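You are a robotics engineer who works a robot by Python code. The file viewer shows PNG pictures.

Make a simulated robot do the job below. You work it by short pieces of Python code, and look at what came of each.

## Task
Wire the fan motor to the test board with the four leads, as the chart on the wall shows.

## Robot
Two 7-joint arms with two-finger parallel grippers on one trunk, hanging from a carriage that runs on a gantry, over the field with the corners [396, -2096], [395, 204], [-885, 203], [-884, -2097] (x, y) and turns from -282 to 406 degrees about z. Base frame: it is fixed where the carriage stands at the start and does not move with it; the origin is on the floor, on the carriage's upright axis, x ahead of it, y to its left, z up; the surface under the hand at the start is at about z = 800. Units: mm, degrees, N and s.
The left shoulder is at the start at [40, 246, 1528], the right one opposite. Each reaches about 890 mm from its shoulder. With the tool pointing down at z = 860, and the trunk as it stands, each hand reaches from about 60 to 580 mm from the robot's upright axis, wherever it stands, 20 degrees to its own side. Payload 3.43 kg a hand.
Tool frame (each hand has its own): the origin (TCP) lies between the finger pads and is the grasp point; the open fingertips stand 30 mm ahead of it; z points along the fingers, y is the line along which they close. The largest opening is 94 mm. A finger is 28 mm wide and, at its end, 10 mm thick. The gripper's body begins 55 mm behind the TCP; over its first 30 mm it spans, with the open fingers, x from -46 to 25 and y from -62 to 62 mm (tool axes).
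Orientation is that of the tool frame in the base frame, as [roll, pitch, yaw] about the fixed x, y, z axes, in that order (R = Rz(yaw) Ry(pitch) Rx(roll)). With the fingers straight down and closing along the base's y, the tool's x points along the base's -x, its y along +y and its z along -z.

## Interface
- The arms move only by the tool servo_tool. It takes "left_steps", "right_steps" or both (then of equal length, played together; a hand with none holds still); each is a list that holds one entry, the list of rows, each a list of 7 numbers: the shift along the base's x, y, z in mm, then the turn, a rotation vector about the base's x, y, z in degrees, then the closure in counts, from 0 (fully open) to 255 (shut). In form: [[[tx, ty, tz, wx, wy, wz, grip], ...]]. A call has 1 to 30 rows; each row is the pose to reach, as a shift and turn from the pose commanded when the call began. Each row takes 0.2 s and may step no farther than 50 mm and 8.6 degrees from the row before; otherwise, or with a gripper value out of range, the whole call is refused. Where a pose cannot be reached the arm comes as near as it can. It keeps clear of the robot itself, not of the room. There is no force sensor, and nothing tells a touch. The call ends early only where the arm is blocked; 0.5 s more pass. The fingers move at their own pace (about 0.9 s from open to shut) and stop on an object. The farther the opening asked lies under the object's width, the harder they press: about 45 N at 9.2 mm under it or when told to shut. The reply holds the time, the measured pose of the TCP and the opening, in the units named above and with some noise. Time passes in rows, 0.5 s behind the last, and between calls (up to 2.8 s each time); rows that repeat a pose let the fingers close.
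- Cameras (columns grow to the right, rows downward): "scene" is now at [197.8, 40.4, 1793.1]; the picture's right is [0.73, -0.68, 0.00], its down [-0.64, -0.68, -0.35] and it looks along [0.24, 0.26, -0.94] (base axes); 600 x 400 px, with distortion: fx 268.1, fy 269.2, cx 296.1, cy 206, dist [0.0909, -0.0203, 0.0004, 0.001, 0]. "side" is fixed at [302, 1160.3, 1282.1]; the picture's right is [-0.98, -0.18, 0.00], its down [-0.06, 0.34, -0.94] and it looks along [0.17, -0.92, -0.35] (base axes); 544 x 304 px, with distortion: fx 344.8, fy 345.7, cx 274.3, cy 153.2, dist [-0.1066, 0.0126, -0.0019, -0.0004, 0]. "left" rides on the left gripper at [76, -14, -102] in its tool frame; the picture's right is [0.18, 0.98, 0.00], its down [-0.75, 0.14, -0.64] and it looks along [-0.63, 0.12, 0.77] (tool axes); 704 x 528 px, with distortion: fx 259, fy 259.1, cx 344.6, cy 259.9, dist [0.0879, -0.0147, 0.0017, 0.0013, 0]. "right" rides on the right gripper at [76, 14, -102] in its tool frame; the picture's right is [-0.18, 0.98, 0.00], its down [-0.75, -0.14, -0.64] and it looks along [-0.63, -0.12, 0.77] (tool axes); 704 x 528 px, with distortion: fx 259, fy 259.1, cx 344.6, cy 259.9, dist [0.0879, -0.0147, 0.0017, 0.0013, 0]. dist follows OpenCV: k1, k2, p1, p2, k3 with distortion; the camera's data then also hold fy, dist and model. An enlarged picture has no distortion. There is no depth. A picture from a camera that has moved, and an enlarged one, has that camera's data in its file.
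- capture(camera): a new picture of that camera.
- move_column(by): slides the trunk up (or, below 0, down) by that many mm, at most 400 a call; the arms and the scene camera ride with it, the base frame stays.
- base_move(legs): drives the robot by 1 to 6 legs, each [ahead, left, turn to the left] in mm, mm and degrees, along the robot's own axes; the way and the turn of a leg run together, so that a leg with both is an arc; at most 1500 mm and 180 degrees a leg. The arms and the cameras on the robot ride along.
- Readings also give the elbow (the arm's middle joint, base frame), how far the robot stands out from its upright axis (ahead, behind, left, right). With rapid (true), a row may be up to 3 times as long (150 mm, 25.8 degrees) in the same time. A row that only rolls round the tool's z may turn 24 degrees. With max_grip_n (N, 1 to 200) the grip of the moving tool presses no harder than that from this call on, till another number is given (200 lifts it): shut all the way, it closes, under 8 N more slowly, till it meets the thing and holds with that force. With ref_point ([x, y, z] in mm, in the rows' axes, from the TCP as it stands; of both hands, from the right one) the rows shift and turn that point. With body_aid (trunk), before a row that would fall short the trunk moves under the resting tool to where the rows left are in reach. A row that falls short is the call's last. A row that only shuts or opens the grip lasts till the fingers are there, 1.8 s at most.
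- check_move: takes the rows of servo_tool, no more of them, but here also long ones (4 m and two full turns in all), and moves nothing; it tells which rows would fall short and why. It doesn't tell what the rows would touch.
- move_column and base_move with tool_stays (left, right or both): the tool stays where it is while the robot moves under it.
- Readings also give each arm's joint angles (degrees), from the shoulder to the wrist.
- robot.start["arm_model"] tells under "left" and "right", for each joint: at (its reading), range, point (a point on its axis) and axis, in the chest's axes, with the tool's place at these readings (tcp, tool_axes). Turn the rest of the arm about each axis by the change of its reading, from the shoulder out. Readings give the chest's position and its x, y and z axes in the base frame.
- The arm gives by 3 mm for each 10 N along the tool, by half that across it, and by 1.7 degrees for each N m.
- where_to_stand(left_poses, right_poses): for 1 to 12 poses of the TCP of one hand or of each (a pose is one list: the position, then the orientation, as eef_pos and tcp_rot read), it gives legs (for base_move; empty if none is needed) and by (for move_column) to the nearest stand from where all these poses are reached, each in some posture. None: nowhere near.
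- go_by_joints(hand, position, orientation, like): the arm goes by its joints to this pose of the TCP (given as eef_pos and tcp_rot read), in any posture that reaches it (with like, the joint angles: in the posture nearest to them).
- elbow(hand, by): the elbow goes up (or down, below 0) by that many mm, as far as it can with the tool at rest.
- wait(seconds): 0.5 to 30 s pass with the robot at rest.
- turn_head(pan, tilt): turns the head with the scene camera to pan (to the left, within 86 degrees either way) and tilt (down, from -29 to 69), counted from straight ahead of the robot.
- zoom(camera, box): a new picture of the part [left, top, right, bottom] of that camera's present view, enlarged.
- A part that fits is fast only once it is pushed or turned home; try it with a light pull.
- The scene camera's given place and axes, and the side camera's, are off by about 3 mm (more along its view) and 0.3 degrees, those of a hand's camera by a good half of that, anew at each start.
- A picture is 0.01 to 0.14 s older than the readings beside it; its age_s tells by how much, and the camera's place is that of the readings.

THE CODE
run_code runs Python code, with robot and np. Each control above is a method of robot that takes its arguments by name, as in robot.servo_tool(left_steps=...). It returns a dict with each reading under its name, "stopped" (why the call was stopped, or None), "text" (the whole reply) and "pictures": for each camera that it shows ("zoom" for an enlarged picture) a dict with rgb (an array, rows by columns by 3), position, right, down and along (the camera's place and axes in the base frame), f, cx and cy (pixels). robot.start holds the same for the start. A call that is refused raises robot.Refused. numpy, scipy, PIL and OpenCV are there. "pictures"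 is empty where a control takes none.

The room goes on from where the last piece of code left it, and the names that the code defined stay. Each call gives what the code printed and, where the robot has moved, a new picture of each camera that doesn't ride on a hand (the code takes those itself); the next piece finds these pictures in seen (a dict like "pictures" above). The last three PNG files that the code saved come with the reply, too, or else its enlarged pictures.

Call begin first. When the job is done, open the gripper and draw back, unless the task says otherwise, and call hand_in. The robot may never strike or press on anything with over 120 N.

Request:
begin()

```text
The code runs in /workdir/runs/start0.
clock: 0.0
left_eef_pos: [292.4, 445.4, 1197.3]
left_tcp_rot: [-180.0, 0.1, 180.0]
left_grip_width: 94.1
left_joint angles: [-46.9, 84.6, 36.4, 126.6, -83.6, -9.3, 122.4]
left_elbow: [48.0, 586.1, 1500.1]
right_eef_pos: [390.6, 27.4, 1123.1]
right_tcp_rot: [180.0, 0.0, 179.9]
right_grip_width: 93.9
right_joint angles: [9.9, -6.6, -38.6, 100.8, 2.8, -112.7, 36.5]
right_elbow: [121.3, -190.2, 1202.1]
trunk travel left (down, up): [-681.0, 100.0]
robot x, y, heading: [-0.9, 2.6, -0.4]
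stands out: [445.0, 94.0, 658.0, 310.0]
chest position: [0.0, 0.1, 1528.3]
chest axes: [[1.0, 0.0, 0.0], [0.0, 1.0, 0.0], [0.0, 0.0, 1.0]]
head pan, tilt: [46.9, 69.2]
at 0 s; pictures: scene, side
```

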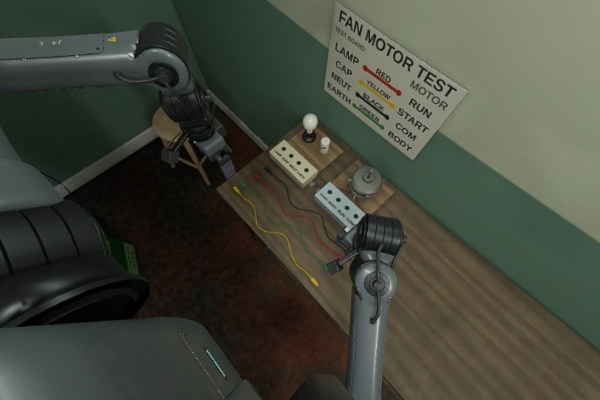

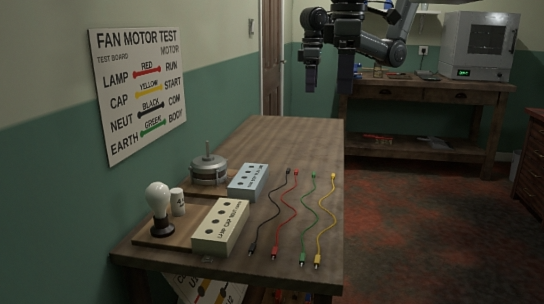

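```python
from PIL import Image
print(robot.start.keys())
for k,v in robot.start.items():
    if k not in('pictures','text'): print(k,v)
def save(p,name):
    Image.fromarray(np.asarray(p['rgb']).astype(np.uint8)).save(name)
r=robot.zoom(camera='scene',box=[210,110,390,290]); z1=r['pictures']['zoom']; save(z1,'z1.png')
print({k:v for k,v in z1.items() if k!='rgb'}, z1['rgb'].shape)
r=robot.zoom(camera='side',box=[140,130,350,290]); z2=r['pictures']['zoom']; save(z2,'z2.png')
r=robot.zoom(camera='side',box=[70,15,210,175]); z3=r['pictures']['zoom']; save(z3,'z3.png')
```

```text
dict_keys(['stopped', 'text', 'clock', 'left_eef_pos', 'left_tcp_rot', 'left_grip_width', 'left_joint angles', 'left_elbow', 'right_eef_pos', 'right_tcp_rot', 'right_grip_width', 'right_joint angles', 'right_elbow', 'trunk travel left (down, up)', 'robot x, y, heading', 'stands out', 'chest position', 'chest axes', 'head pan, tilt', 'pictures', 'arm_model'])
stopped None
clock 0.0
left_eef_pos [292.4, 445.4, 1197.3]
left_tcp_rot [-180.0, 0.1, 180.0]
left_grip_width 94.1
left_joint angles [-46.9, 84.6, 36.4, 126.6, -83.6, -9.3, 122.4]
left_elbow [48.0, 586.1, 1500.1]
right_eef_pos [390.6, 27.4, 1123.1]
right_tcp_rot [180.0, 0.0, 179.9]
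right_grip_width 93.9
right_joint angles [9.9, -6.6, -38.6, 100.8, 2.8, -112.7, 36.5]
right_elbow [121.3, -190.2, 1202.1]
trunk travel left (down, up) [-681.0, 100.0]
robot x, y, heading [-0.9, 2.6, -0.4]
stands out [445.0, 94.0, 658.0, 310.0]
chest position [0.0, 0.1, 1528.3]
chest axes [[1.0, 0.0, 0.0], [0.0, 1.0, 0.0], [0.0, 0.0, 1.0]]
head pan, tilt [46.9, 69.2]
arm_model {'left': {'at': [-46.9, 84.56, 36.39, 126.58, -83.65, -9.32, 122.42], 'range': [[-66.0, 170.0], [-23.0, 147.0], [-147.0, 147.0], [2.0, 144.0], [-84.0, 84.0], [-115.0, 115.0], [-172.0, 172.0]], 'point': [[40.0, 173.2, 0.0], [40.0, 246.2, 0.0], [33.0, 347.4, -6.6], [47.2, 585.2, -27.7], [298.5, 456.1, -63.7], [291.7, 445.4, -140.8], [291.7, 445.5, -195.8]], 'axis': [[0.0, -1.0, 0.0], [0.6833, 0.0, -0.7301], [0.0692, -0.9955, 0.0648], [-0.1797, -0.0763, -0.9808], [-0.5293, -0.8329, 0.1617], [-0.844, 0.5364, 0.0001], [0.0, -0.0003, 1.0]], 'slides': [False, False, False, False, False, False, False], 'tcp': [291.7, 445.5, -330.8], 'tool_axes': [[-1.0, 0.0003, 0.0], [0.0003, 1.0, 0.0003], [0.0, 0.0003, -1.0]]}, 'right': {'at': [9.92, -6.61, -38.58, 100.79, 2.8, -112.66, 36.46], 'range': [[-66.0, 170.0], [-23.0, 147.0], [-147.0, 147.0], [2.0, 144.0], [-84.0, 84.0], [-115.0, 115.0], [-172.0, 172.0]], 'point': [[40.0, -173.2, 0.0], [40.0, -246.2, 0.0], [57.4, -234.5, -99.4], [121.7, -187.8, -325.1], [333.0, -14.5, -245.0], [391.0, 28.3, -214.9], [391.0, 28.3, -269.9]], 'axis': [[0.0, -1.0, 0.0], [-0.985, 0.0, -0.1723], [0.1711, 0.1151, -0.9785], [0.6298, -0.7765, 0.0188], [0.31, 0.229, -0.9227], [0.5942, -0.8043, 0.0], [0.0001, 0.0001, -1.0]], 'slides': [False, False, False, False, False, False, False], 'tcp': [391.0, 28.4, -404.9], 'tool_axes': [[-1.0, 0.0001, -0.0001], [0.0001, 1.0, 0.0001], [0.0001, 0.0001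, -1.0]]}}
{'position': array([ 197.8,   40.4, 1793.1]), 'right': array([ 0.7299, -0.6836,  0.    ]), 'down': array([-0.6391, -0.6825, -0.3547]), 'along': array([ 0.2424,  0.2589, -0.935 ]), 'f': 597.5, 'cx': 291.6, 'cy': 210.8, 'age_s': 0.042} (396, 600, 3)
at 0 s; pictures: z1.png, z2.png, z3.png
```

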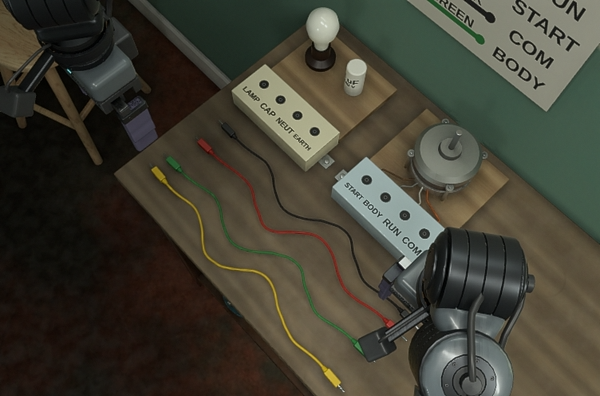

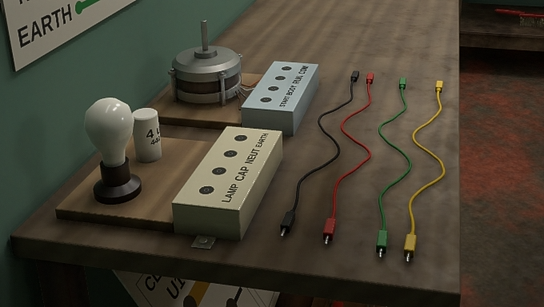

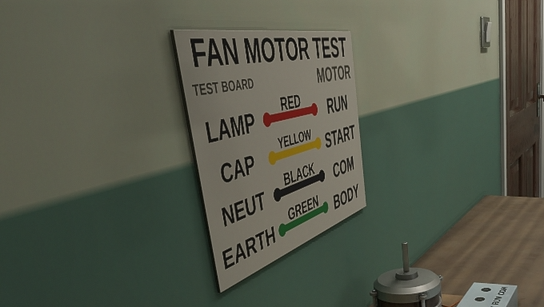

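```python
import cv2
from scipy.spatial.transform import Rotation as Rot
np.set_printoptions(precision=2,suppress=True,linewidth=160)
rl=robot.capture(camera='left'); rr=robot.capture(camera='right')
print(rl['text'])
pl=rl['pictures']['left']; pr=rr['pictures']['right']
print({k:v for k,v in pl.items() if k!='rgb'})
save(pl,'l.png'); save(pr,'r.png')
r=robot.zoom(camera='scene',box=[315,0,475,165]); save(r['pictures']['zoom'],'z.png')
```

```text
taken
{'position': array([ 215.1,  430.3, 1300.5]), 'right': array([-0.18,  0.98, -0.  ]), 'down': array([0.75, 0.14, 0.64]), 'along': array([ 0.63,  0.12, -0.77]), 'f': 259.0, 'cx': 344.6, 'cy': 259.9, 'fy': 259.1, 'dist': array([ 0.09, -0.01,  0.  ,  0.  ,  0.  ]), 'model': 'radial', 'age_s': 0.022}
at 0 s; pictures: l.png, r.png, z.png
```

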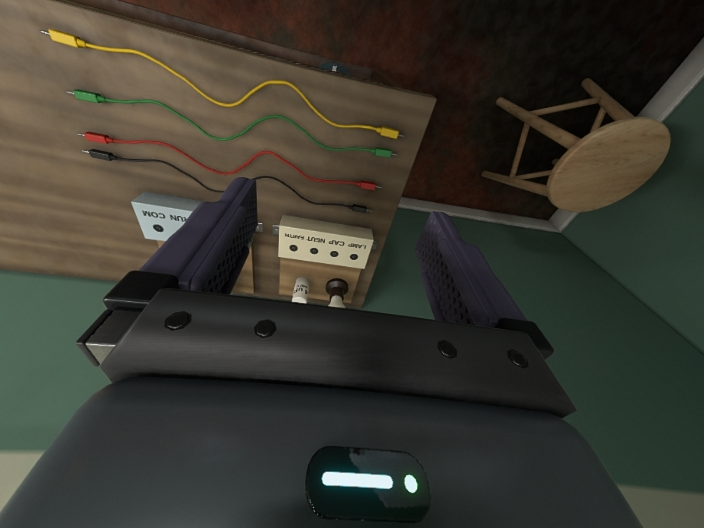

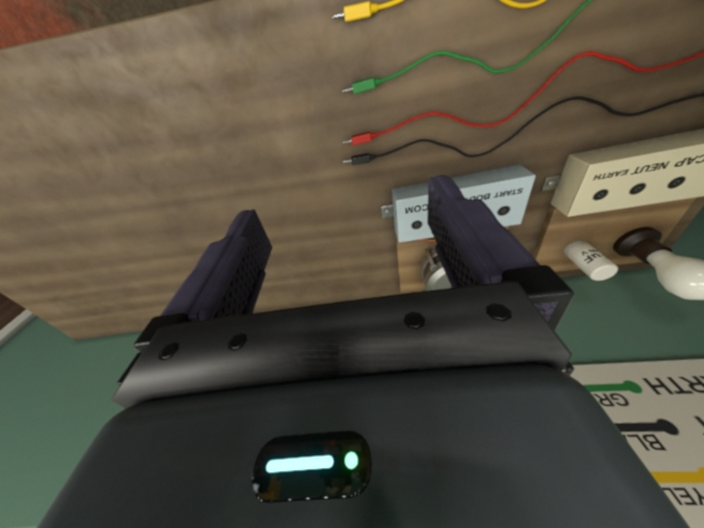

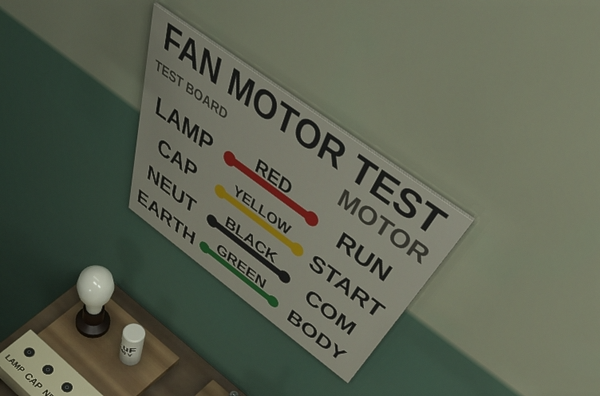

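```python
def ray(p,u,v):
    if 'dist' in p and p['dist'] is not None:
        K=np.array([[p['f'],0,p['cx']],[0,p.get('fy',p['f']),p['cy']],[0,0,1.]])
        xy=cv2.undistortPointsIter(np.array([[[u,v]]],float),K,np.array(p['dist'],float),None,None,(3,100,1e-9))[0,0]
    else:
        xy=np.array([(u-p['cx'])/p['f'],(v-p['cy'])/p.get('fy',p['f'])])
    d=xy[0]*np.array(p['right'])+xy[1]*np.array(p['down'])+np.array(p['along'])
    return np.array(p['position'],float), d/np.linalg.norm(d)
def onz(p,u,v,z):
    o,d=ray(p,u,v); return o+d*(z-o[2])/d[2]
def proj(p,X):
    X=np.atleast_2d(np.array(X,float))-np.array(p['position'])
    c=np.stack([X@np.array(p['right']),X@np.array(p['down']),X@np.array(p['along'])],1)
    K=np.array([[p['f'],0,p['cx']],[0,p.get('fy',p['f']),p['cy']],[0,0,1.]])
    dist=np.array(p['dist'],float) if 'dist' in p else np.zeros(5)
    uv,_=cv2.projectPoints(c,np.zeros(3),np.zeros(3),K,dist)
    return uv[:,0,:]
def tri(obs):
    A=np.zeros((3,3));b=np.zeros(3);R=[]
    for p,u,v in obs:
        o,d=ray(p,u,v); M=np.eye(3)-np.outer(d,d); A+=M;b+=M@o;R.append((o,M))
    X=np.linalg.solve(A,b)
    return X,[round(float(np.linalg.norm(M@(X-o))),1) for o,M in R]
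print(pl['dist'],pl['right'],pl['down'],pl['along'])
socks={'LAMP':[(z1,263.5,84),(z2,206,190),(pl,354.5,257)],'CAP':[(z1,280.5,100),(z2,218.5,171),(pl,334,253.5)],'NEUT':[(z1,297.5,115.5),(z2,230,153.5),(pl,313.5,251)],'EARTH':[(z1,315,131.5),(z2,241,138),(pl,293.5,248),(pr,600.5,194.5)],
'START':[(z1,366.5,180),(z2,266,100),(pr,503.5,211)],'BODY':[(z1,385.5,197),(z2,273,88.5)],'RUN':[(z1,404.5,215),(z2,280,78)],'COM':[(z1,424.5,233),(z2,286,68.5),(pr,416.5,224.5),(pl,158,228.5)]}
for k,o in socks.items(): print(k,tri(o))
plugs={'yL':[(z1,158,173),(z2,410,244),(pl,389,133)],'gL':[(z1,173,163),(z2,382,240),(pl,383,152.5)],'rL':[(z1,205,146),(z2,330,227),(pl,367,186)],'kL':[(z1,227,128),(z2,288,219),(pl,359,208.5)],
'yR':[(z1,332,378),(z2,439,85),(pl,64,39),(pr,357,12)],'gR':[(z2,403,81),(pl,86,96),(pr,363,86)],'rR':[(z2,370,77),(pl,96,138),(pr,361,138)],'kR':[(z2,355,75),(pl,100,155),(pr,360,159)]}
for k,o in plugs.items(): print(k,tri(o))
```

```text
[ 0.09 -0.01  0.    0.    0.  ] [-0.18  0.98 -0.  ] [0.75 0.14 0.64] [ 0.63  0.12 -0.77]
LAMP (array([577.59, 522.03, 841.71]), [0.8, 1.8, 1.4])
CAP (array([577.89, 475.33, 840.39]), [1.4, 1.4, 1.6])
NEUT (array([578.15, 429.66, 841.03]), [1.9, 2.0, 2.4])
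EARTH (array([576.89, 385.66, 842.25]), [1.8, 2.8, 2.7, 2.0])
START (array([577.57, 257.  , 840.75]), [1.3, 2.3, 1.1])
BODY (array([578.  , 211.98, 840.57]), [1.9, 1.9])
RUN (array([577.67, 167.08, 840.7 ]), [1.8, 1.8])
COM (array([577.8 , 119.62, 842.13]), [3.1, 3.3, 0.8, 4.7])
yL (array([325.38, 531.4 , 804.16]), [2.6, 1.2, 2.1])
gL (array([358.27, 529.58, 803.48]), [2.0, 1.1, 1.2])
rL (array([423.9 , 516.11, 803.78]), [1.4, 1.9, 1.2])
kL (array([476.36, 513.12, 806.4 ]), [3.5, 1.3, 3.1])
yR (array([303.31,  58.99, 805.5 ]), [3.1, 3.2, 4.5, 1.3])
gR (array([369.65,  55.44, 805.43]), [2.1, 3.1, 1.7])
rR (array([432.66,  43.89, 804.09]), [2.5, 3.8, 2.0])
kR (array([462.53,  38.06, 803.45]), [2.5, 3.7, 1.9])
at 0 s; pictures: none, as the robot has not moved
```

```python
S={'last':robot.start}
def upd(r):
    if 'left_eef_pos' in r: S['last']=r
    return r
def pose(h,r=None):
    r=r or S['last']
    return np.array(r[h+'_eef_pos'],float), Rot.from_euler('xyz',r[h+'_tcp_rot'],degrees=True).as_matrix()
def eul(R): return Rot.from_matrix(R).as_euler('xyz',degrees=True)
def Rzx(z,x):
    z=np.array(z,float);z/=np.linalg.norm(z);x=np.array(x,float);x=x-z*(x@z);x/=np.linalg.norm(x)
    return np.stack([x,np.cross(z,x),z],1)
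def Rpick(a,th):
    a=np.array([a[0],a[1],0.]);a/=np.linalg.norm(a);t=np.radians(th);up=np.array([0,0,1.])
    return Rzx(a*np.cos(t)-up*np.sin(t), a*np.sin(t)+up*np.cos(t))
def Rins(yaw,th):
    t=np.radians(th);y=np.radians(yaw);f=np.array([np.cos(y),np.sin(y),0]);up=np.array([0,0,1.])
    return Rzx(f*np.sin(t)-up*np.cos(t), -f*np.cos(t)-up*np.sin(t))
def P6(p,R): return [float(x) for x in list(p)+list(eul(R))]
AM=robot.start['arm_model']
def fk(h,q):
    m=AM[h];R=np.eye(3);t=np.zeros(3);pts=[]
    for i in range(7):
        p=np.array(m['point'][i]);ax=np.array(m['axis'][i]);ax=ax/np.linalg.norm(ax)
        pts.append(R@p+t)
        Ri=Rot.from_rotvec(ax*np.radians(q[i]-m['at'][i])).as_matrix()
        t=t+R@(p-Ri@p);R=R@Ri
    return R@np.array(m['tcp'])+t, R@np.array(m['tool_axes']).T, np.array(pts)
from scipy.optimize import least_squares
def ik(h,p,R,chest,hd=0,q0=None,w=0.02):
    Rc=Rot.from_euler('z',hd,degrees=True).as_matrix()
    pc=Rc.T@(np.array(p)-np.array(chest));Rr=Rc.T@R
    rg=np.array(AM[h]['range']);mid=rg.mean(1);half=(rg[:,1]-rg[:,0])/2
    def f(q):
        a,b,_=fk(h,q)
        return np.concatenate([a-pc,Rot.from_matrix(b@Rr.T).as_rotvec()*200,w*50*((q-mid)/half)**3])
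    if q0 is None: q0=mid
    s=least_squares(f,np.clip(q0,rg[:,0]+.1,rg[:,1]-.1),bounds=(rg[:,0],rg[:,1]),max_nfev=60)
    e=np.linalg.norm(f(s.x)[:6]); marg=np.min(np.minimum(s.x-rg[:,0],rg[:,1]-s.x))
    return s.x,e,marg
def ikall(h,p,R,chest,hd=0,n=8):
    rg=np.array(AM[h]['range']);rng=np.random.default_rng(0);out=[]
    for i in range(n):
        q,e,m=ik(h,p,R,chest,hd,rng.uniform(rg[:,0]*.8,rg[:,1]*.8))
        if e<1 and not any(np.abs(q-o[0]).max()<10 for o in out): out.append((q,e,m))
    return sorted(out,key=lambda o:-o[2])
chest=[0,200,1380]
tests={'pickL':([400,500,832],Rpick([0,1],50)),'pickR':([400,65,832],Rpick([0,-1],50)),'insL':([555,475,890],Rins(0,50)),'insR':([555,170,890],Rins(0,50))}
for h in('left','right'):
    for k,(p,R) in tests.items():
        print(h,k)
        for q,e,m in ikall(h,p,R,chest)[:3]: print('   ',q.round(0),round(m),'elbow',(fk(h,q)[2][3]+chest).round(0))
```

```text
left pickL
    [  13.   29.  -48.   89.   -0. -104.  -49.] 11 elbow [ 129.  592. 1086.]
    [  73.   12. -136.   77.  -78.  -19.   78.] 6 elbow [ 355.  497. 1261.]
    [   9.  -22.    6.   75.   84.  -27. -172.] 0 elbow [ 118.  321. 1073.]
left pickR
    [  53.    9. -102.   71.  -27.   -4. -131.] 32 elbow [ 308.  470. 1172.]
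    [  45.   10.  -88.   70.  -35.   -9. -142.] 30 elbow [ 281.  474. 1141.]
    [  8. -15. -14.  66. -51. -55. 153.] 8 elbow [ 117.  353. 1062.]
left insL
    [ 27.  49. -67.  94.   6. -41.  71.] 50 elbow [ 160.  685. 1170.]
    [  0.  27. -21.  94.   0. -40.  33.] 50 elbow [  70.  589. 1073.]
    [ -3.  13.  -6.  94.  -3. -40.  16.] 36 elbow [  51.  517. 1047.]
left insR
    [ 33.   8. -79.  74.  30. -59.  52.] 31 elbow [ 231.  463. 1099.]
    [ 21.   1. -62.  72.  40. -50.  26.] 24 elbow [ 178.  423. 1070.]
    [ 13.  -8. -46.  72.  42. -40.   7.] 15 elbow [ 135.  376. 1061.]
right pickL
right pickR
    [  68.  -12. -136.   58.  -84.   -5.   81.] 0 elbow [ 335.   48. 1239.]
right insL
right insR
    [ 28.  16. -72.  82.  30. -56.  46.] 39 elbow [ 205. -109. 1089.]
    [ 17.   8. -55.  81.  36. -49.  23.] 31 elbow [ 154.  -65. 1060.]
    [  7.  -4. -38.  81.  36. -40.   2.] 19 elbow [ 108.   -5. 1049.]
at 0 s; pictures: none, as the robot has not moved
```

```python
G={'left':0,'right':0}
CMD={h:pose(h,robot.start) for h in('left','right')}
def resync(h=None):
    for k in ([h] if h else ['left','right']): CMD[k]=pose(k)
def show(r=None):
    r=r or S['last']
    print('t',r['clock'],'stopped',r['stopped'],'base',r['robot x, y, heading'],'chest',r['chest position'])
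    for h in('left','right'):
        print(' ',h,r[h+'_eef_pos'],r[h+'_tcp_rot'],'w',r[h+'_grip_width'],'q',r[h+'_joint angles'])
def mkrows(h,wps,step=35,ang=7):
    # wps: list of (p,R); returns absolute poses
    p0,R0=CMD[h];out=[]
    for p,R in wps:
        p=np.array(p,float);rv=Rot.from_matrix(R@R0.T).as_rotvec()
        n=max(1,int(np.ceil(max(np.linalg.norm(p-p0)/step,np.degrees(np.linalg.norm(rv))/ang))))
        for i in range(1,n+1): out.append((p0+(p-p0)*i/n,Rot.from_rotvec(rv*i/n).as_matrix()@R0))
        p0,R0=p,R
    return out
def rel(h,poses,g):
    p0,R0=CMD[h]
    return [[float(x) for x in list(p-p0)+list(np.degrees(Rot.from_matrix(R@R0.T).as_rotvec()))+[g]] for p,R in poses]
def play(h,poses,g=None,**kw):
    if g is not None: G[h]=g
    for i in range(0,len(poses),30):
        ch=poses[i:i+30]
        r=upd(robot.servo_tool(**{h+'_steps':[rel(h,ch,G[h])]},**kw))
        CMD[h]=ch[-1]
        p,R=pose(h);e=np.linalg.norm(p-ch[-1][0]);ea=np.degrees(np.linalg.norm(Rot.from_matrix(R@ch[-1][1].T).as_rotvec()))
        if r['stopped'] or e>8 or ea>3:
            print('!!',r['stopped'],round(e,1),round(ea,1));print(r['text']);resync(h);return False
    return True
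def move(h,p=None,R=None,g=None,step=35,ang=7,hold=0,**kw):
    p=CMD[h][0] if p is None else np.array(p,float);R=CMD[h][1] if R is None else R
    ps=mkrows(h,[(p,R)],step,ang);ps+= [ps[-1]]*hold
    return play(h,ps,g,**kw)
def chk(h,wps):
    r=robot.check_move(**{h+'_steps':[rel(h,wps,G[h])]});return r['text']
def cap(c,name=None):
    p=robot.capture(camera=c)['pictures'][c]
    if name: save(p,name)
    return p
def zm(c,box,name=None):
    p=robot.zoom(camera=c,box=[int(round(b)) for b in box])['pictures']['zoom']
    if name: save(p,name)
    return p
r=upd(robot.base_move(legs=[[0,190,0]]));show()
r=upd(robot.move_column(by=-100));show();resync()
r=upd(robot.turn_head(pan=10,tilt=62));show()
print(r['text'])
```

```text
t 1.8 stopped None base [0.4, 188.0, 0.2] chest [-0.7, 185.8, 1528.0]
  left [291.1, 631.2, 1197.5] [-180.0, 0.1, -179.9] w 94.1 q [-46.9, 84.6, 36.4, 126.6, -83.6, -9.3, 122.4]
  right [390.0, 215.0, 1123.3] [180.0, 0.0, -180.0] w 93.9 q [9.9, -6.6, -38.6, 100.8, 2.8, -112.7, 36.5]
t 3.6 stopped None base [-3.1, 186.3, 0.3] chest [0.1, 185.7, 1430.1]
  left [290.9, 632.0, 1097.2] [-180.0, 0.1, -179.9] w 94.1 q [-47.9, 84.7, 37.1, 126.5, -83.2, -9.4, 122.4]
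  right [392.3, 215.0, 1022.9] [180.0, 0.0, -180.0] w 93.9 q [9.8, -6.6, -38.5, 100.7, 2.6, -112.5, 36.6]
t 5.0 stopped None base [-3.2, 186.3, 0.3] chest [0.0, 185.6, 1430.0]
  left [290.7, 631.9, 1096.8] [-180.0, 0.1, -179.9] w 94.1 q [-47.9, 84.7, 37.1, 126.5, -83.2, -9.4, 122.4]
  right [392.0, 214.8, 1022.4] [180.0, 0.0, -180.0] w 93.9 q [9.8, -6.6, -38.5, 100.7, 2.6, -112.5, 36.6]
clock: 5.0
left_eef_pos: [290.7, 631.9, 1096.8]
left_tcp_rot: [-180.0, 0.1, -179.9]
left_grip_width: 94.1
left_joint angles: [-47.9, 84.7, 37.1, 126.5, -83.2, -9.4, 122.4]
left_elbow: [46.4, 770.2, 1403.0]
right_eef_pos: [392.0, 214.8, 1022.4]
right_tcp_rot: [180.0, 0.0, -180.0]
right_grip_width: 93.9
right_joint angles: [9.8, -6.6, -38.5, 100.7, 2.6, -112.5, 36.6]
right_elbow: [124.4, -3.9, 1103.5]
trunk travel left (down, up): [-581.0, 200.0]
robot x, y, heading: [-3.2, 186.3, 0.3]
stands out: [445.0, 94.0, 658.0, 310.0]
chest position: [0.0, 185.6, 1430.0]
chest axes: [[1.0, 0.0015, 0.0], [-0.0015, 1.0, 0.0], [0.0, 0.0, 1.0]]
head pan, tilt: [10.0, 62.0]
at 5 s; pictures: scene, side
```

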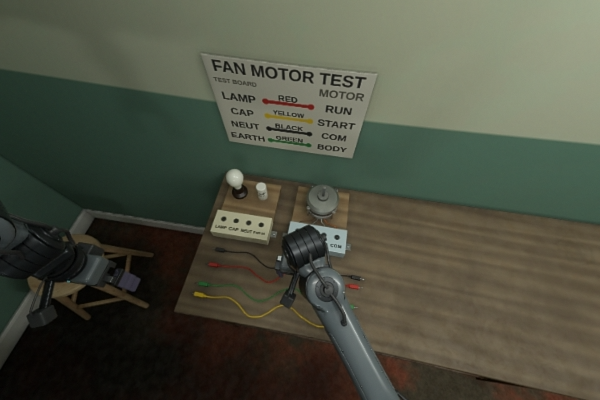

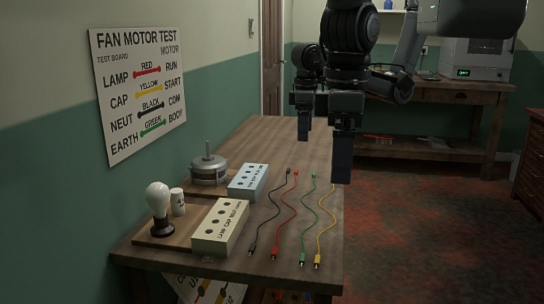

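```python
Rd=Rzx([0,0,-1],[-1,0,0])
move('right',[450,30,960],Rd);move('right',[450,30,900],Rd)
move('left',[440,540,1000],Rd);move('left',[440,540,900],Rd);show()
pr=cap('right','r.png');pl=cap('left','l.png')
```

```text
!! None 100.8 0.1
clock: 9.6
left_eef_pos: [437.9, 539.3, 1000.8]
left_tcp_rot: [-180.0, 0.1, -179.9]
left_grip_width: 94.1
left_joint angles: [-66.4, 146.6, 14.2, 104.0, -26.2, 7.0, 150.7]
left_elbow: [315.5, 613.9, 1515.3]
left hand out of reach, approached as far as the arm can: row 1 (row 1: joint 1, 2 at its end (1 is at the shoulder); short by 30.0 mm and 0.0 degrees)
right_eef_pos: [449.7, 30.3, 901.2]
right_tcp_rot: [180.0, 0.0, -180.0]
right_grip_width: 93.9
right_joint angles: [4.1, -0.9, -12.2, 90.4, -0.4, -94.6, 12.6]
right_elbow: [96.4, -48.6, 1089.3]
left joints allow a turn about the tool's z of: [320.0, -20.0]
trunk travel left (down, up): [-581.0, 200.0]
robot x, y, heading: [-3.2, 186.3, 0.3]
stands out: [495.0, 94.0, 505.0, 304.0]
chest position: [0.1, 185.8, 1427.7]
chest axes: [[1.0, 0.0015, 0.0], [-0.0015, 1.0, 0.0001], [0.0, -0.0001, 1.0]]
head pan, tilt: [10.0, 62.0]
t 9.6 stopped None base [-3.2, 186.3, 0.3] chest [0.1, 185.8, 1427.7]
  left [437.9, 539.3, 1000.8] [-180.0, 0.1, -179.9] w 94.1 q [-66.4, 146.6, 14.2, 104.0, -26.2, 7.0, 150.7]
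  right [449.7, 30.3, 901.2] [180.0, 0.0, -180.0] w 93.9 q [4.1, -0.9, -12.2, 90.4, -0.4, -94.6, 12.6]
at 10 s; pictures: scene, side, r.png, l.png
```

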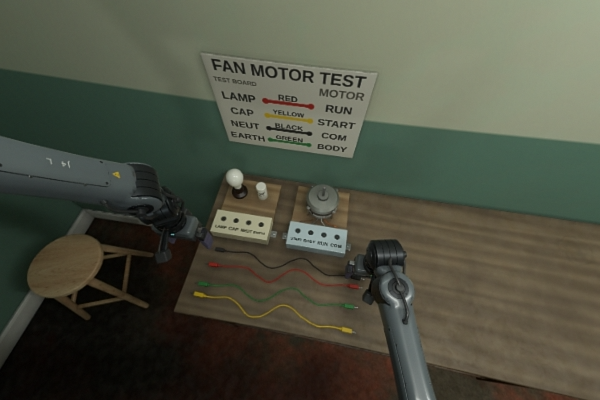

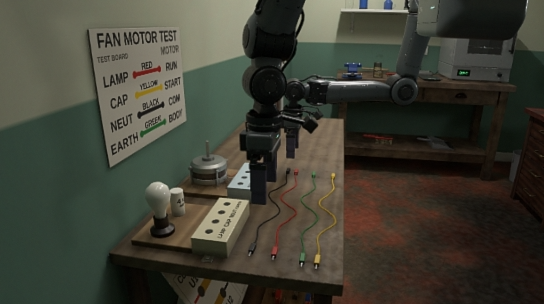

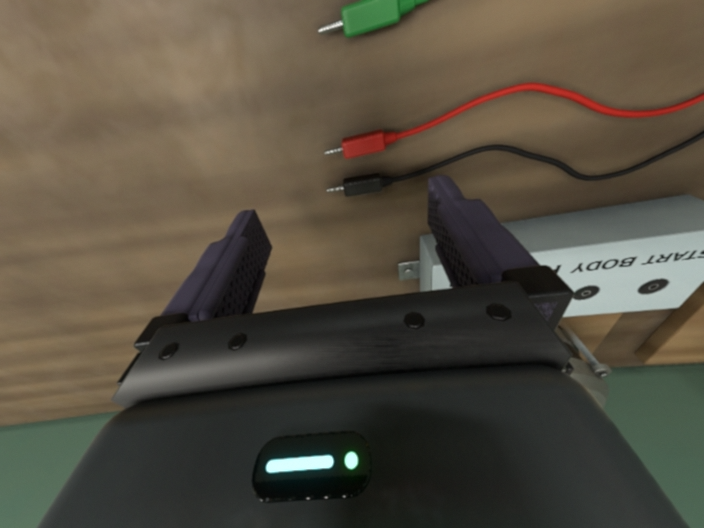

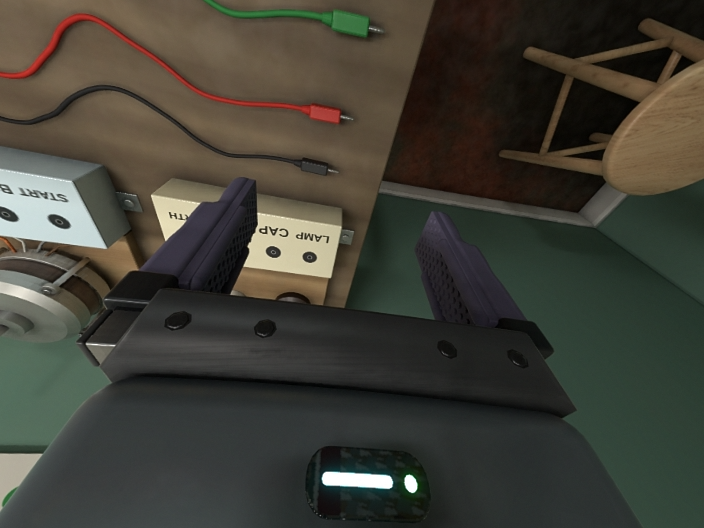

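```python
za=zm('right',[305,105,425,215],'za.png');zb=zm('right',[300,0,430,70],'zb.png');zc=zm('right',[560,240,690,320],'zc.png')
for z in(za,zb,zc): print(z['rgb'].shape,z['f'],z['cx'],z['cy'])
```

```text
(525, 704, 3) 1276.5 253.3 743.7
(525, 704, 3) 1464.0 243.3 1413.1
(525, 704, 3) 1665.8 -1312.0 142.0
at 10 s; pictures: za.png, zb.png, zc.png
```

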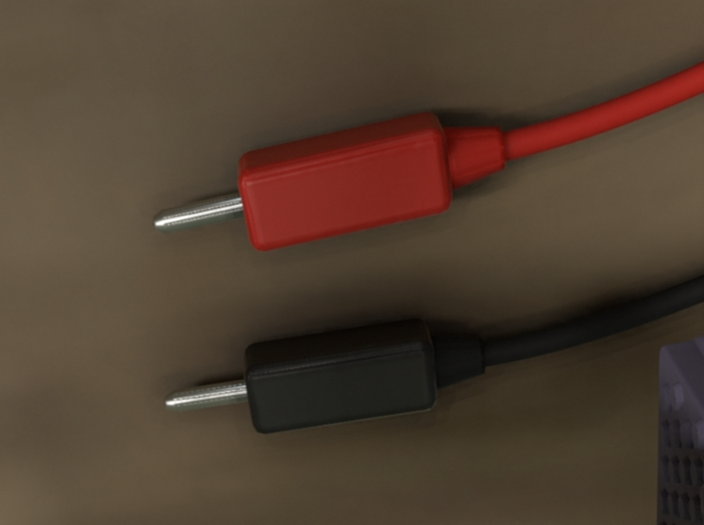

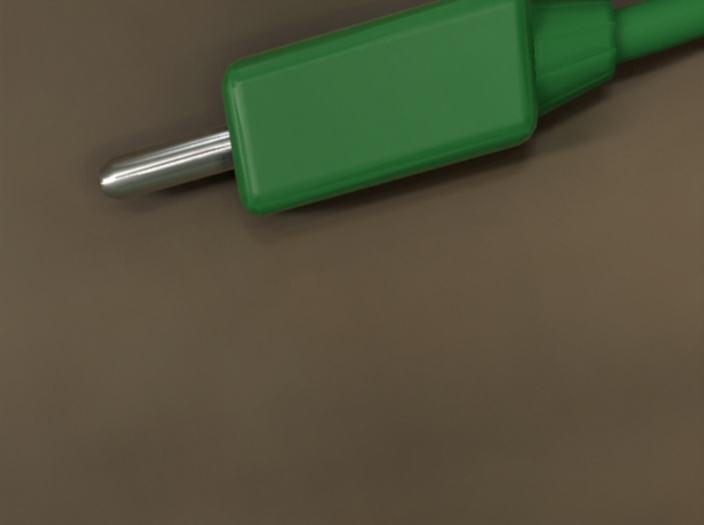

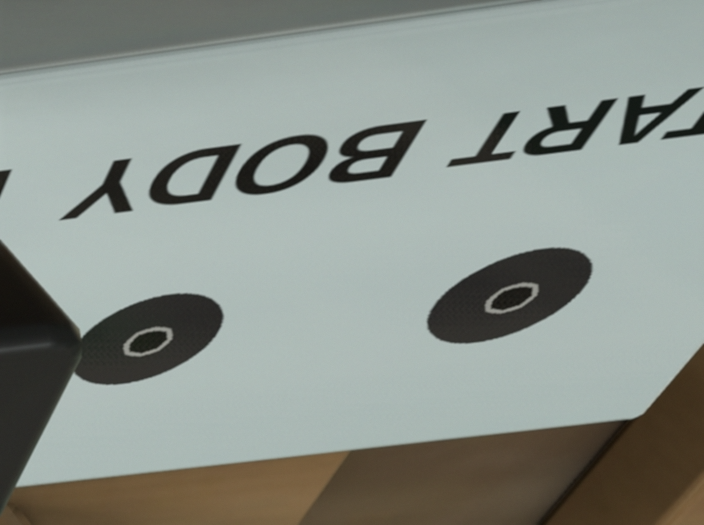

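```python
zd=zm('left',[280,90,370,190],'zd.png');ze=zm('side',[235,225,335,280],'ze.png');zf=zm('side',[225,100,335,215],'zf.png')
for z in(zd,ze,zf): print(z['rgb'].shape,z['f'],z['cx'],z['cy'])
```

```text
(525, 704, 3) 1422.0 458.4 905.1
(307, 544, 3) 1840.6 213.2 -383.4
(307, 544, 3) 917.8 256.5 141.7
at 10 s; pictures: zd.png, ze.png, zf.png
```

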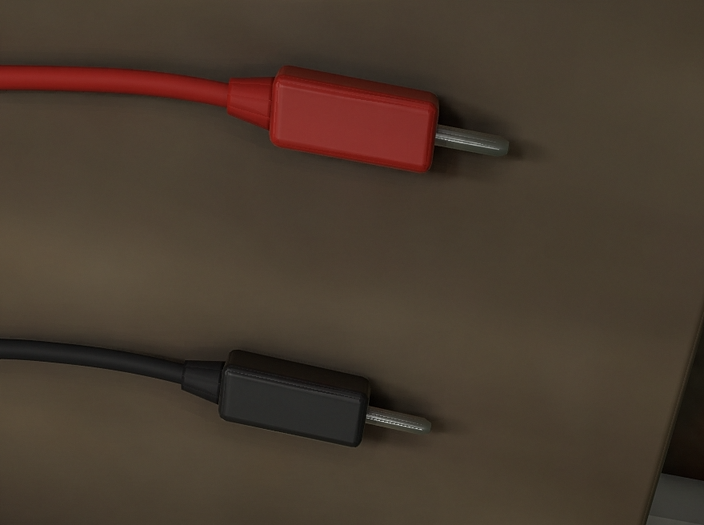

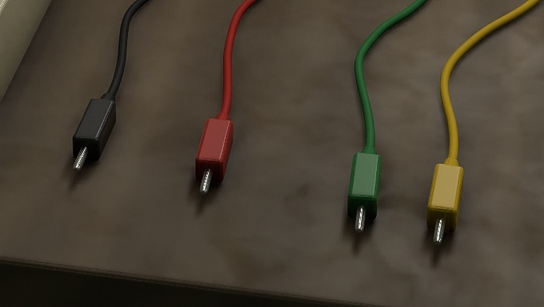

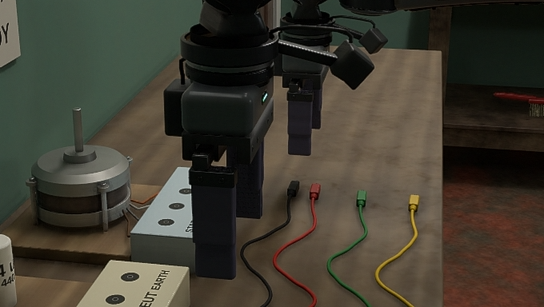

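```python
print('rL tip',tri([(zd,508,147),(ze,204,190)]),'root',tri([(zd,434,135),(ze,208.5,170)]))
print('kL tip',tri([(zd,431,427),(ze,76,167)]),'root',tri([(zd,364,414),(ze,85,147)]))
for z in(805,807):
  print(z)
  print('rR tip',onz(za,155,222,z),'cable exit',onz(za,503,146,z))
  print('rR top corners',[onz(za,u,v,z+7) for u,v in[(245,181),(257,249),(452,207),(443,139)]])
  print('kR tip',onz(za,166,402,z),'cable exit',onz(za,484,353,z))
  print('kR top corners',[onz(za,u,v,z+7) for u,v in[(248,376),(257,432),(436,406),(430,349)]])
  print('rL tip',onz(zd,508,147,z),onz(zd,228,95,z),[onz(zd,u,v,z+7) for u,v in[(276,82),(270,145),(428,171),(434,110)]])
print(onz(zc,511,297,841),onz(zc,148,341,841))
sc=cap('scene')
zs=zm('scene',[275,215,375,300],'zs.png');zs2=zm('scene',[185,200,285,305],'zs2.png')
```

```text
rL tip (array([422.13, 544.54, 800.56]), [0.4, 0.4]) root (array([422.91, 530.37, 799.79]), [0.4, 0.4])
kL tip (array([477.86, 539.49, 800.64]), [0.8, 0.8]) root (array([477.8 , 524.96, 800.18]), [0.8, 0.8])
805
rR tip [431.68  19.06 805.  ] cable exit [430.42  71.48 805.  ]
rR top corners [array([426.36,  33.96, 812.  ]), array([436.1 ,  33.92, 812.  ]), array([435.35,  62.8 , 812.  ]), array([425.9 ,  62.32, 812.  ])]
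kR tip [460.29  14.17 805.  ] cable exit [461.42  66.63 805.  ]
kR top corners [array([455.27,  28.97, 812.  ]), array([464.95,  28.65, 812.  ]), array([465.73,  57.7 , 812.  ]), array([456.09,  57.65, 812.  ])]
rL tip [421.69 544.26 805.  ] [422.74 491.96 805.  ] [array([417.68, 500.96, 812.  ]), array([427.99, 500.93, 812.  ]), array([426.93, 530.07, 812.  ]), array([416.86, 529.42, 812.  ])]
807
rR tip [431.07  19.32 807.  ] cable exit [429.83  71.22 807.  ]
rR top corners [array([425.79,  34.08, 814.  ]), array([435.43,  34.04, 814.  ]), array([434.69,  62.61, 814.  ]), array([425.34,  62.15, 814.  ])]
kR tip [459.4   14.48 807.  ] cable exit [460.52  66.41 807.  ]
kR top corners [array([454.4 ,  29.14, 814.  ]), array([463.98,  28.82, 814.  ]), array([464.76,  57.57, 814.  ]), array([455.21,  57.52, 814.  ])]
rL tip [421.29 544.12 807.  ] [422.33 492.18 807.  ] [array([417.3 , 501.12, 814.  ]), array([427.53, 501.08, 814.  ]), array([426.48, 530.02, 814.  ]), array([416.48, 529.38, 814.  ])]
[579.55 263.42 841.  ] [579.96 217.26 841.  ]
at 10 s; pictures: zs.png, zs2.png
```

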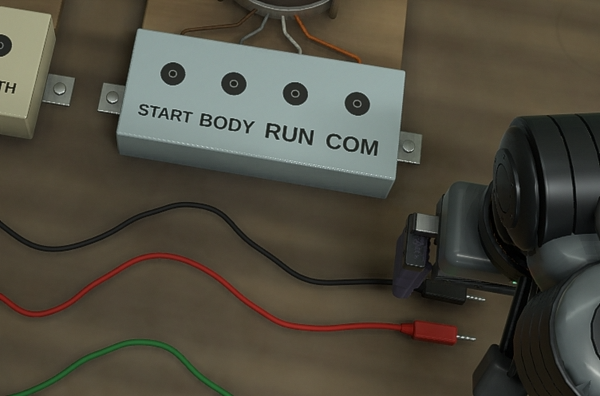

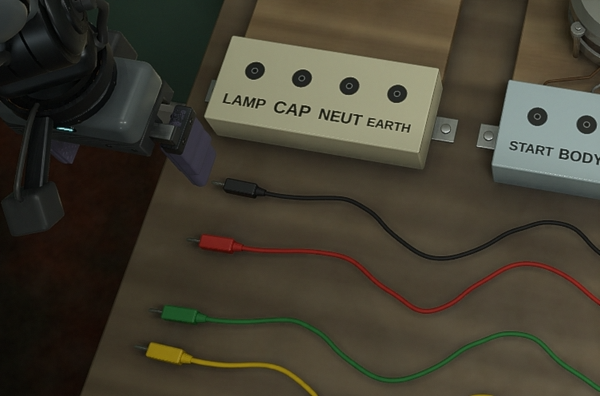

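```python
import time
move('right',[420,-40,1020],Rd)
move('left',[330,600,1100],Rd);show()
def chest(): 
    r=S['last'];ax=np.array(r['chest axes']);return np.array(r['chest position']),np.degrees(np.arctan2(ax[0][1],ax[0][0]))
c,hd=chest()
tp,tR=[380,560,1050],Rins(0,15)
for q,e,m in ikall('left',tp,tR,c,hd): print(q.round(0),round(m),(fk('left',q)[2][3]+c).round(0))
```

```text
!! None 56.7 0.1
clock: 11.3
left_eef_pos: [438.4, 539.8, 1000.7]
left_tcp_rot: [-180.0, 0.1, -179.9]
left_grip_width: 94.1
left_joint angles: [-66.6, 146.6, 14.2, 103.8, -26.2, 7.0, 150.6]
left_elbow: [316.6, 612.4, 1514.9]
right_eef_pos: [429.4, -11.5, 971.9]
right_tcp_rot: [179.9, 0.1, -180.0]
right_grip_width: 93.9
right_joint angles: [1.7, -8.4, 4.8, 104.4, -29.2, -107.4, 23.4]
right_elbow: [79.7, -14.3, 1092.3]
right hand out of reach, approached as far as the arm can: row 4 (row 4: the arm would meet the robot's body; short by 28.0 mm and 0.0 degrees)
right joints allow a turn about the tool's z of: [200.0, 0.0]
trunk travel left (down, up): [-581.0, 200.0]
robot x, y, heading: [-3.2, 186.3, 0.3]
stands out: [492.0, 94.0, 505.0, 311.0]
chest position: [0.1, 185.8, 1428.4]
chest axes: [[1.0, 0.0015, 0.0], [-0.0015, 1.0, 0.0001], [0.0, -0.0001, 1.0]]
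head pan, tilt: [10.0, 62.0]
t 12.7 stopped None base [-3.1, 186.3, 0.3] chest [0.3, 185.6, 1427.4]
  left [332.2, 599.1, 1096.5] [-179.9, 0.2, 180.0] w 94.1 q [-32.7, 124.4, -1.7, 126.7, -42.7, 2.6, 137.7]
  right [429.8, -11.9, 971.8] [180.0, 0.0, -180.0] w 93.9 q [1.8, -8.4, 4.7, 104.4, -29.1, -107.6, 23.4]
[ 54.  80. -74. 124. -64. -26. 127.] 20 [ 119.  760. 1380.]
[ 29.  77. -46. 123. -70. -28. 125.] 14 [ 107.  756. 1351.]
[  -8.    7.   11.  125.   38. -107.  -44.] 8 [  23.  477. 1091.]
at 13 s; pictures: scene, side
```

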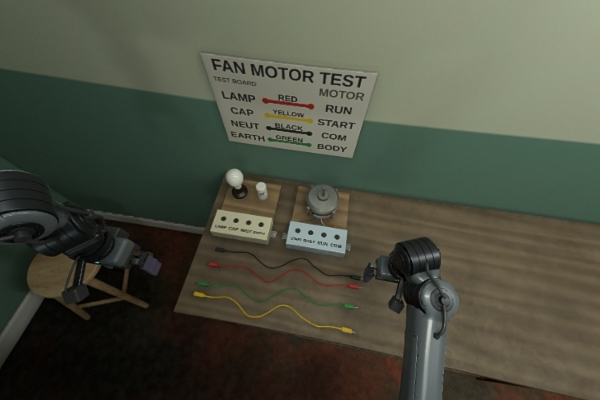

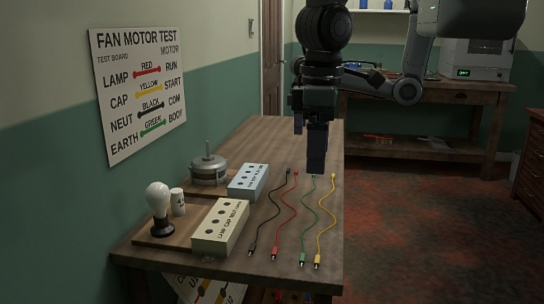

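```python
c,hd=chest()
tp,tR=[450,540,1030],Rins(0,35)
sol=ikall('left',tp,tR,c,hd)
for q,e,m in sol: print(q.round(0),round(m),(fk('left',q)[2][3]+c).round(0))
q,e,m=ik('left',tp,tR,c,hd,np.array([15,45,-45,115,0,-65,50.]));print(q,e,m)
r=upd(robot.go_by_joints(hand='left',position=tp,orientation=list(map(float,eul(tR))),like=list(map(float,q))));show();resync('left')
print(r['text'])
pl=cap('left','l.png')
```

```text
[ -8.  50.  -3. 119. -52. -49.  85.] 25 [  39.  690. 1206.]
[  6.  69. -30. 119. -39. -43.  98.] 25 [  81.  743. 1296.]
[ -8.  20.  18. 117. -67. -61.  64.] 17 [  28.  557. 1111.]
[ -2.   1.  32. 116. -72. -70.  46.] 12 [  53.  453. 1088.]
[  5.58  69.07 -29.58 119.46 -39.29 -42.68  98.43] 0.0016129745471828803 24.542181935402482
t 15.3 stopped None base [-3.2, 186.3, 0.3] chest [0.1, 185.8, 1428.0]
  left [449.2, 541.0, 1029.9] [180.0, 34.6, -179.9] w 94.1 q [4.5, 68.1, -27.7, 119.2, -40.5, -42.9, 98.1]
  right [429.7, -11.9, 971.8] [180.0, 0.0, -180.0] w 93.9 q [1.8, -8.5, 5.1, 104.3, -29.9, -107.6, 23.9]
clock: 15.3
left_eef_pos: [449.2, 541.0, 1029.9]
left_tcp_rot: [180.0, 34.6, -179.9]
left_grip_width: 94.1
left_joint angles: [4.5, 68.1, -27.7, 119.2, -40.5, -42.9, 98.1]
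left_elbow: [79.9, 739.1, 1291.9]
right_eef_pos: [429.7, -11.9, 971.8]
right_tcp_rot: [180.0, 0.0, -180.0]
right_grip_width: 93.9
right_joint angles: [1.8, -8.5, 5.1, 104.3, -29.9, -107.6, 23.9]
right_elbow: [79.9, -11.2, 1097.1]
trunk travel left (down, up): [-581.0, 200.0]
robot x, y, heading: [-3.2, 186.3, 0.3]
stands out: [480.0, 94.0, 637.0, 311.0]
chest position: [0.1, 185.8, 1428.0]
chest axes: [[1.0, 0.0015, 0.0], [-0.0015, 1.0, 0.0001], [0.0, -0.0001, 1.0]]
head pan, tilt: [10.0, 62.0]
at 15 s; pictures: scene, side, l.png
```

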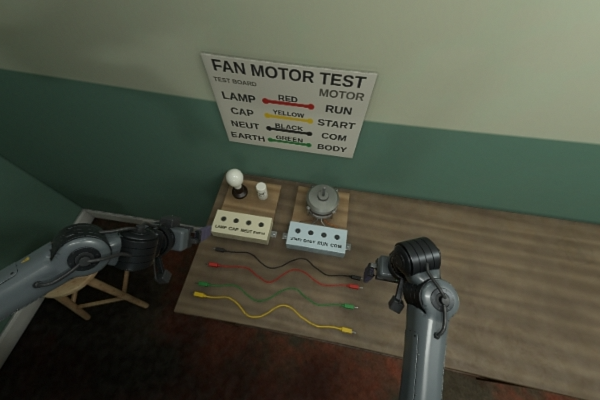

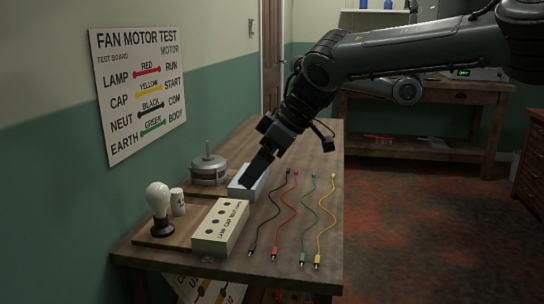

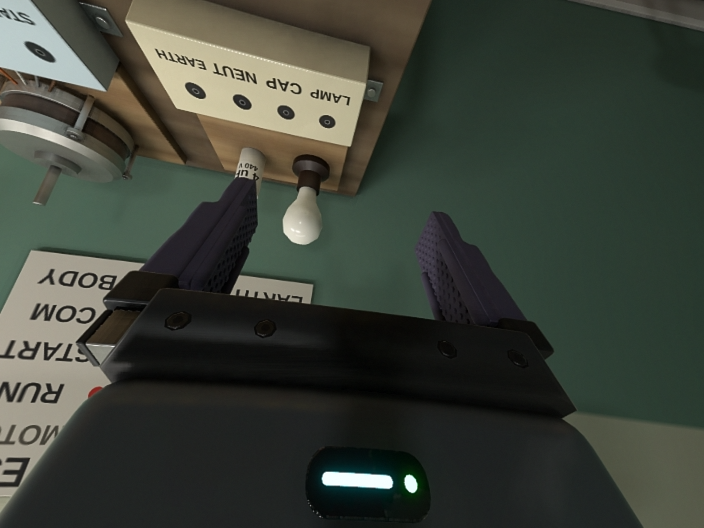

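```python
SK={'LAMP':[578,524,840],'CAP':[578,478,840],'NEUT':[578,432,840],'EARTH':[578,386,840],'START':[578,260,840],'BODY':[578,214,840],'RUN':[578,168,840],'COM':[578,122,840]}
SK={k:np.array(v,float) for k,v in SK.items()}
def rectify(p,c,e1,e2,half=(20,20),res=0.1):
    n1=int(half[0]*2/res);n2=int(half[1]*2/res)
    a=(np.arange(n1)-(n1-1)/2)*res;b=(np.arange(n2)-(n2-1)/2)*res
    A,B=np.meshgrid(a,b);X=np.array(c)+A[...,None]*np.array(e1)+B[...,None]*np.array(e2)
    D=X-np.array(p['position']);x=D@np.array(p['right']);y=D@np.array(p['down']);z=D@np.array(p['along'])
    x=x/z;y=y/z
    if 'dist' in p:
        k1,k2,p1,p2,k3=p['dist'];r2=x*x+y*y;f=1+k1*r2+k2*r2**2+k3*r2**3
        x,y=x*f+2*p1*x*y+p2*(r2+2*x*x),y*f+p1*(r2+2*y*y)+2*p2*x*y
    u=x*p['f']+p['cx'];v=y*p.get('fy',p['f'])+p['cy']
    im=cv2.remap(np.asarray(p['rgb']).astype(np.uint8),u.astype(np.float32),v.astype(np.float32),cv2.INTER_LINEAR,borderValue=(255,0,255))
    return im,X
SIZE={'left':(704,528),'right':(704,528),'scene':(600,400),'side':(544,304)}
def zoomat(c,X,mm=20,full=None,name=None):
    full=full or cap(c)
    W,H=SIZE[c]
    if (np.array(X)-full['position'])@full['along']<20: return None
    pts=[np.array(X)+mm*np.array(d) for d in[(1,0,0),(-1,0,0),(0,1,0),(0,-1,0),(0,0,1),(0,0,-1)]]
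    u,v=proj(full,X)[0]
    if not(3<u<W-3 and 3<v<H-3): return None
    uv=proj(full,pts);hw=max(np.abs(uv[:,0]-u).max(),np.abs(uv[:,1]-v).max()*W/H,W/14);hh=hw*H/W
    hw=min(hw,W/2-1);hh=min(hh,H/2-1)
    u=np.clip(u,hw,W-hw);v=np.clip(v,hh,H-hh)
    return zm(c,[u-hw,v-hh,u+hw,v+hh],name)
def findsock(p,X):
    im,XX=rectify(p,X,[0,-1,0],[-1,0,0],(18,18),0.1)
    g=im.astype(float).mean(2);hi=np.percentile(g,75);lo=np.percentile(g,8)
    m=(g<(hi+lo)/2).astype(np.uint8)
    cs,_=cv2.findContours(m,cv2.RETR_EXTERNAL,cv2.CHAIN_APPROX_NONE)
    best=None
    for cn in cs:
        a=cv2.contourArea(cn)*.01
        if not 150<a<380: continue
        P=cn[:,0,:].astype(float)
        s=np.linalg.lstsq(np.c_[2*P,np.ones(len(P))],(P**2).sum(1),rcond=None)[0];rad=np.sqrt(s[2]+s[0]**2+s[1]**2)
        err=np.std(np.linalg.norm(P-s[:2],axis=1))*.1
        if err<0.3: best=(s[:2],rad*.1,err)
    if best is None: return None
    (u,v),rad,err=best
    n=im.shape[0];return np.array(X)+(u-(n-1)/2)*.1*np.array([0,-1,0])+(v-(n-1)/2)*.1*np.array([-1,0,0]),rad,err
OBS=[]
def camR(p): return np.stack([p['right'],p['down'],p['along']],1).astype(float)
def survey(c,keys=None):
    full=cap(c);out=[]
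    for k in keys or SK:
        z=zoomat(c,SK[k],20,full)
        if z is None: continue
        f=findsock(z,SK[k])
        if f is None: continue
        d=camR(z).T@(f[0]-z['position'])
        OBS.append((c,k,np.array(z['position'],float),camR(z),d[:2]/d[2],S['last']['clock']));out.append(f"{k}({f[0][0]:.1f},{f[0][1]:.1f},r{f[1]:.1f})")
    print(c,' '.join(out))
for c_ in('left','right','scene','side'): survey(c_)
for p,R in[([520,470,960],Rins(0,30)),([560,450,920],Rins(0,15)),([540,420,920],Rins(0,40)),([520,330,940],Rins(-20,30)),([550,230,930],Rins(-20,20))]:
    if not move('left',p,R,hold=2): break
    survey('left')
show()
```

```text
left LAMP(582.7,520.4,r9.4) CAP(582.6,473.9,r9.4) NEUT(582.4,427.1,r9.3) EARTH(582.3,380.6,r9.3)
right START(580.0,262.2,r9.2) BODY(580.0,216.1,r9.3)
scene LAMP(579.7,521.0,r9.0) CAP(579.8,476.0,r9.0) NEUT(579.7,430.8,r9.0) EARTH(579.9,385.7,r9.0) START(580.1,255.3,r9.0) BODY(580.2,210.2,r9.1) RUN(580.4,165.0,r9.0) COM(580.4,119.8,r9.0)
side LAMP(576.0,521.4,r9.0) CAP(575.9,476.4,r9.1) NEUT(576.1,431.4,r9.0) EARTH(575.9,386.3,r9.0)
left LAMP(581.2,521.4,r9.5) CAP(581.2,474.3,r9.5) NEUT(581.2,427.1,r9.5) EARTH(581.1,380.0,r9.5)
left LAMP(579.4,522.6,r9.4) CAP(579.4,475.8,r9.5) NEUT(579.3,428.8,r9.4) EARTH(579.3,382.0,r9.4)
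left LAMP(583.1,527.4,r9.6) CAP(583.1,479.7,r9.6) NEUT(583.0,431.8,r9.6) EARTH(582.9,383.9,r9.6)
left CAP(582.4,481.7,r9.6) NEUT(582.3,434.2,r9.5) EARTH(582.2,386.8,r9.5)
left EARTH(580.3,391.5,r9.6) START(579.9,254.4,r9.6) BODY(579.7,206.9,r9.6) RUN(579.7,159.4,r9.5)
t 23.0 stopped None base [-3.2, 186.3, 0.3] chest [0.1, 185.8, 1427.8]
  left [549.8, 227.9, 930.1] [180.0, 20.7, 159.9] w 94.1 q [36.2, 13.2, -49.5, 72.5, -52.4, -56.7, 77.8]
  right [430.0, -11.6, 972.6] [180.0, 0.0, -180.0] w 93.9 q [1.8, -8.6, 5.1, 104.3, -29.9, -107.6, 23.9]
at 23 s; pictures: scene, side, 098_zoom.png, 099_zoom.png, 100_zoom.png
```

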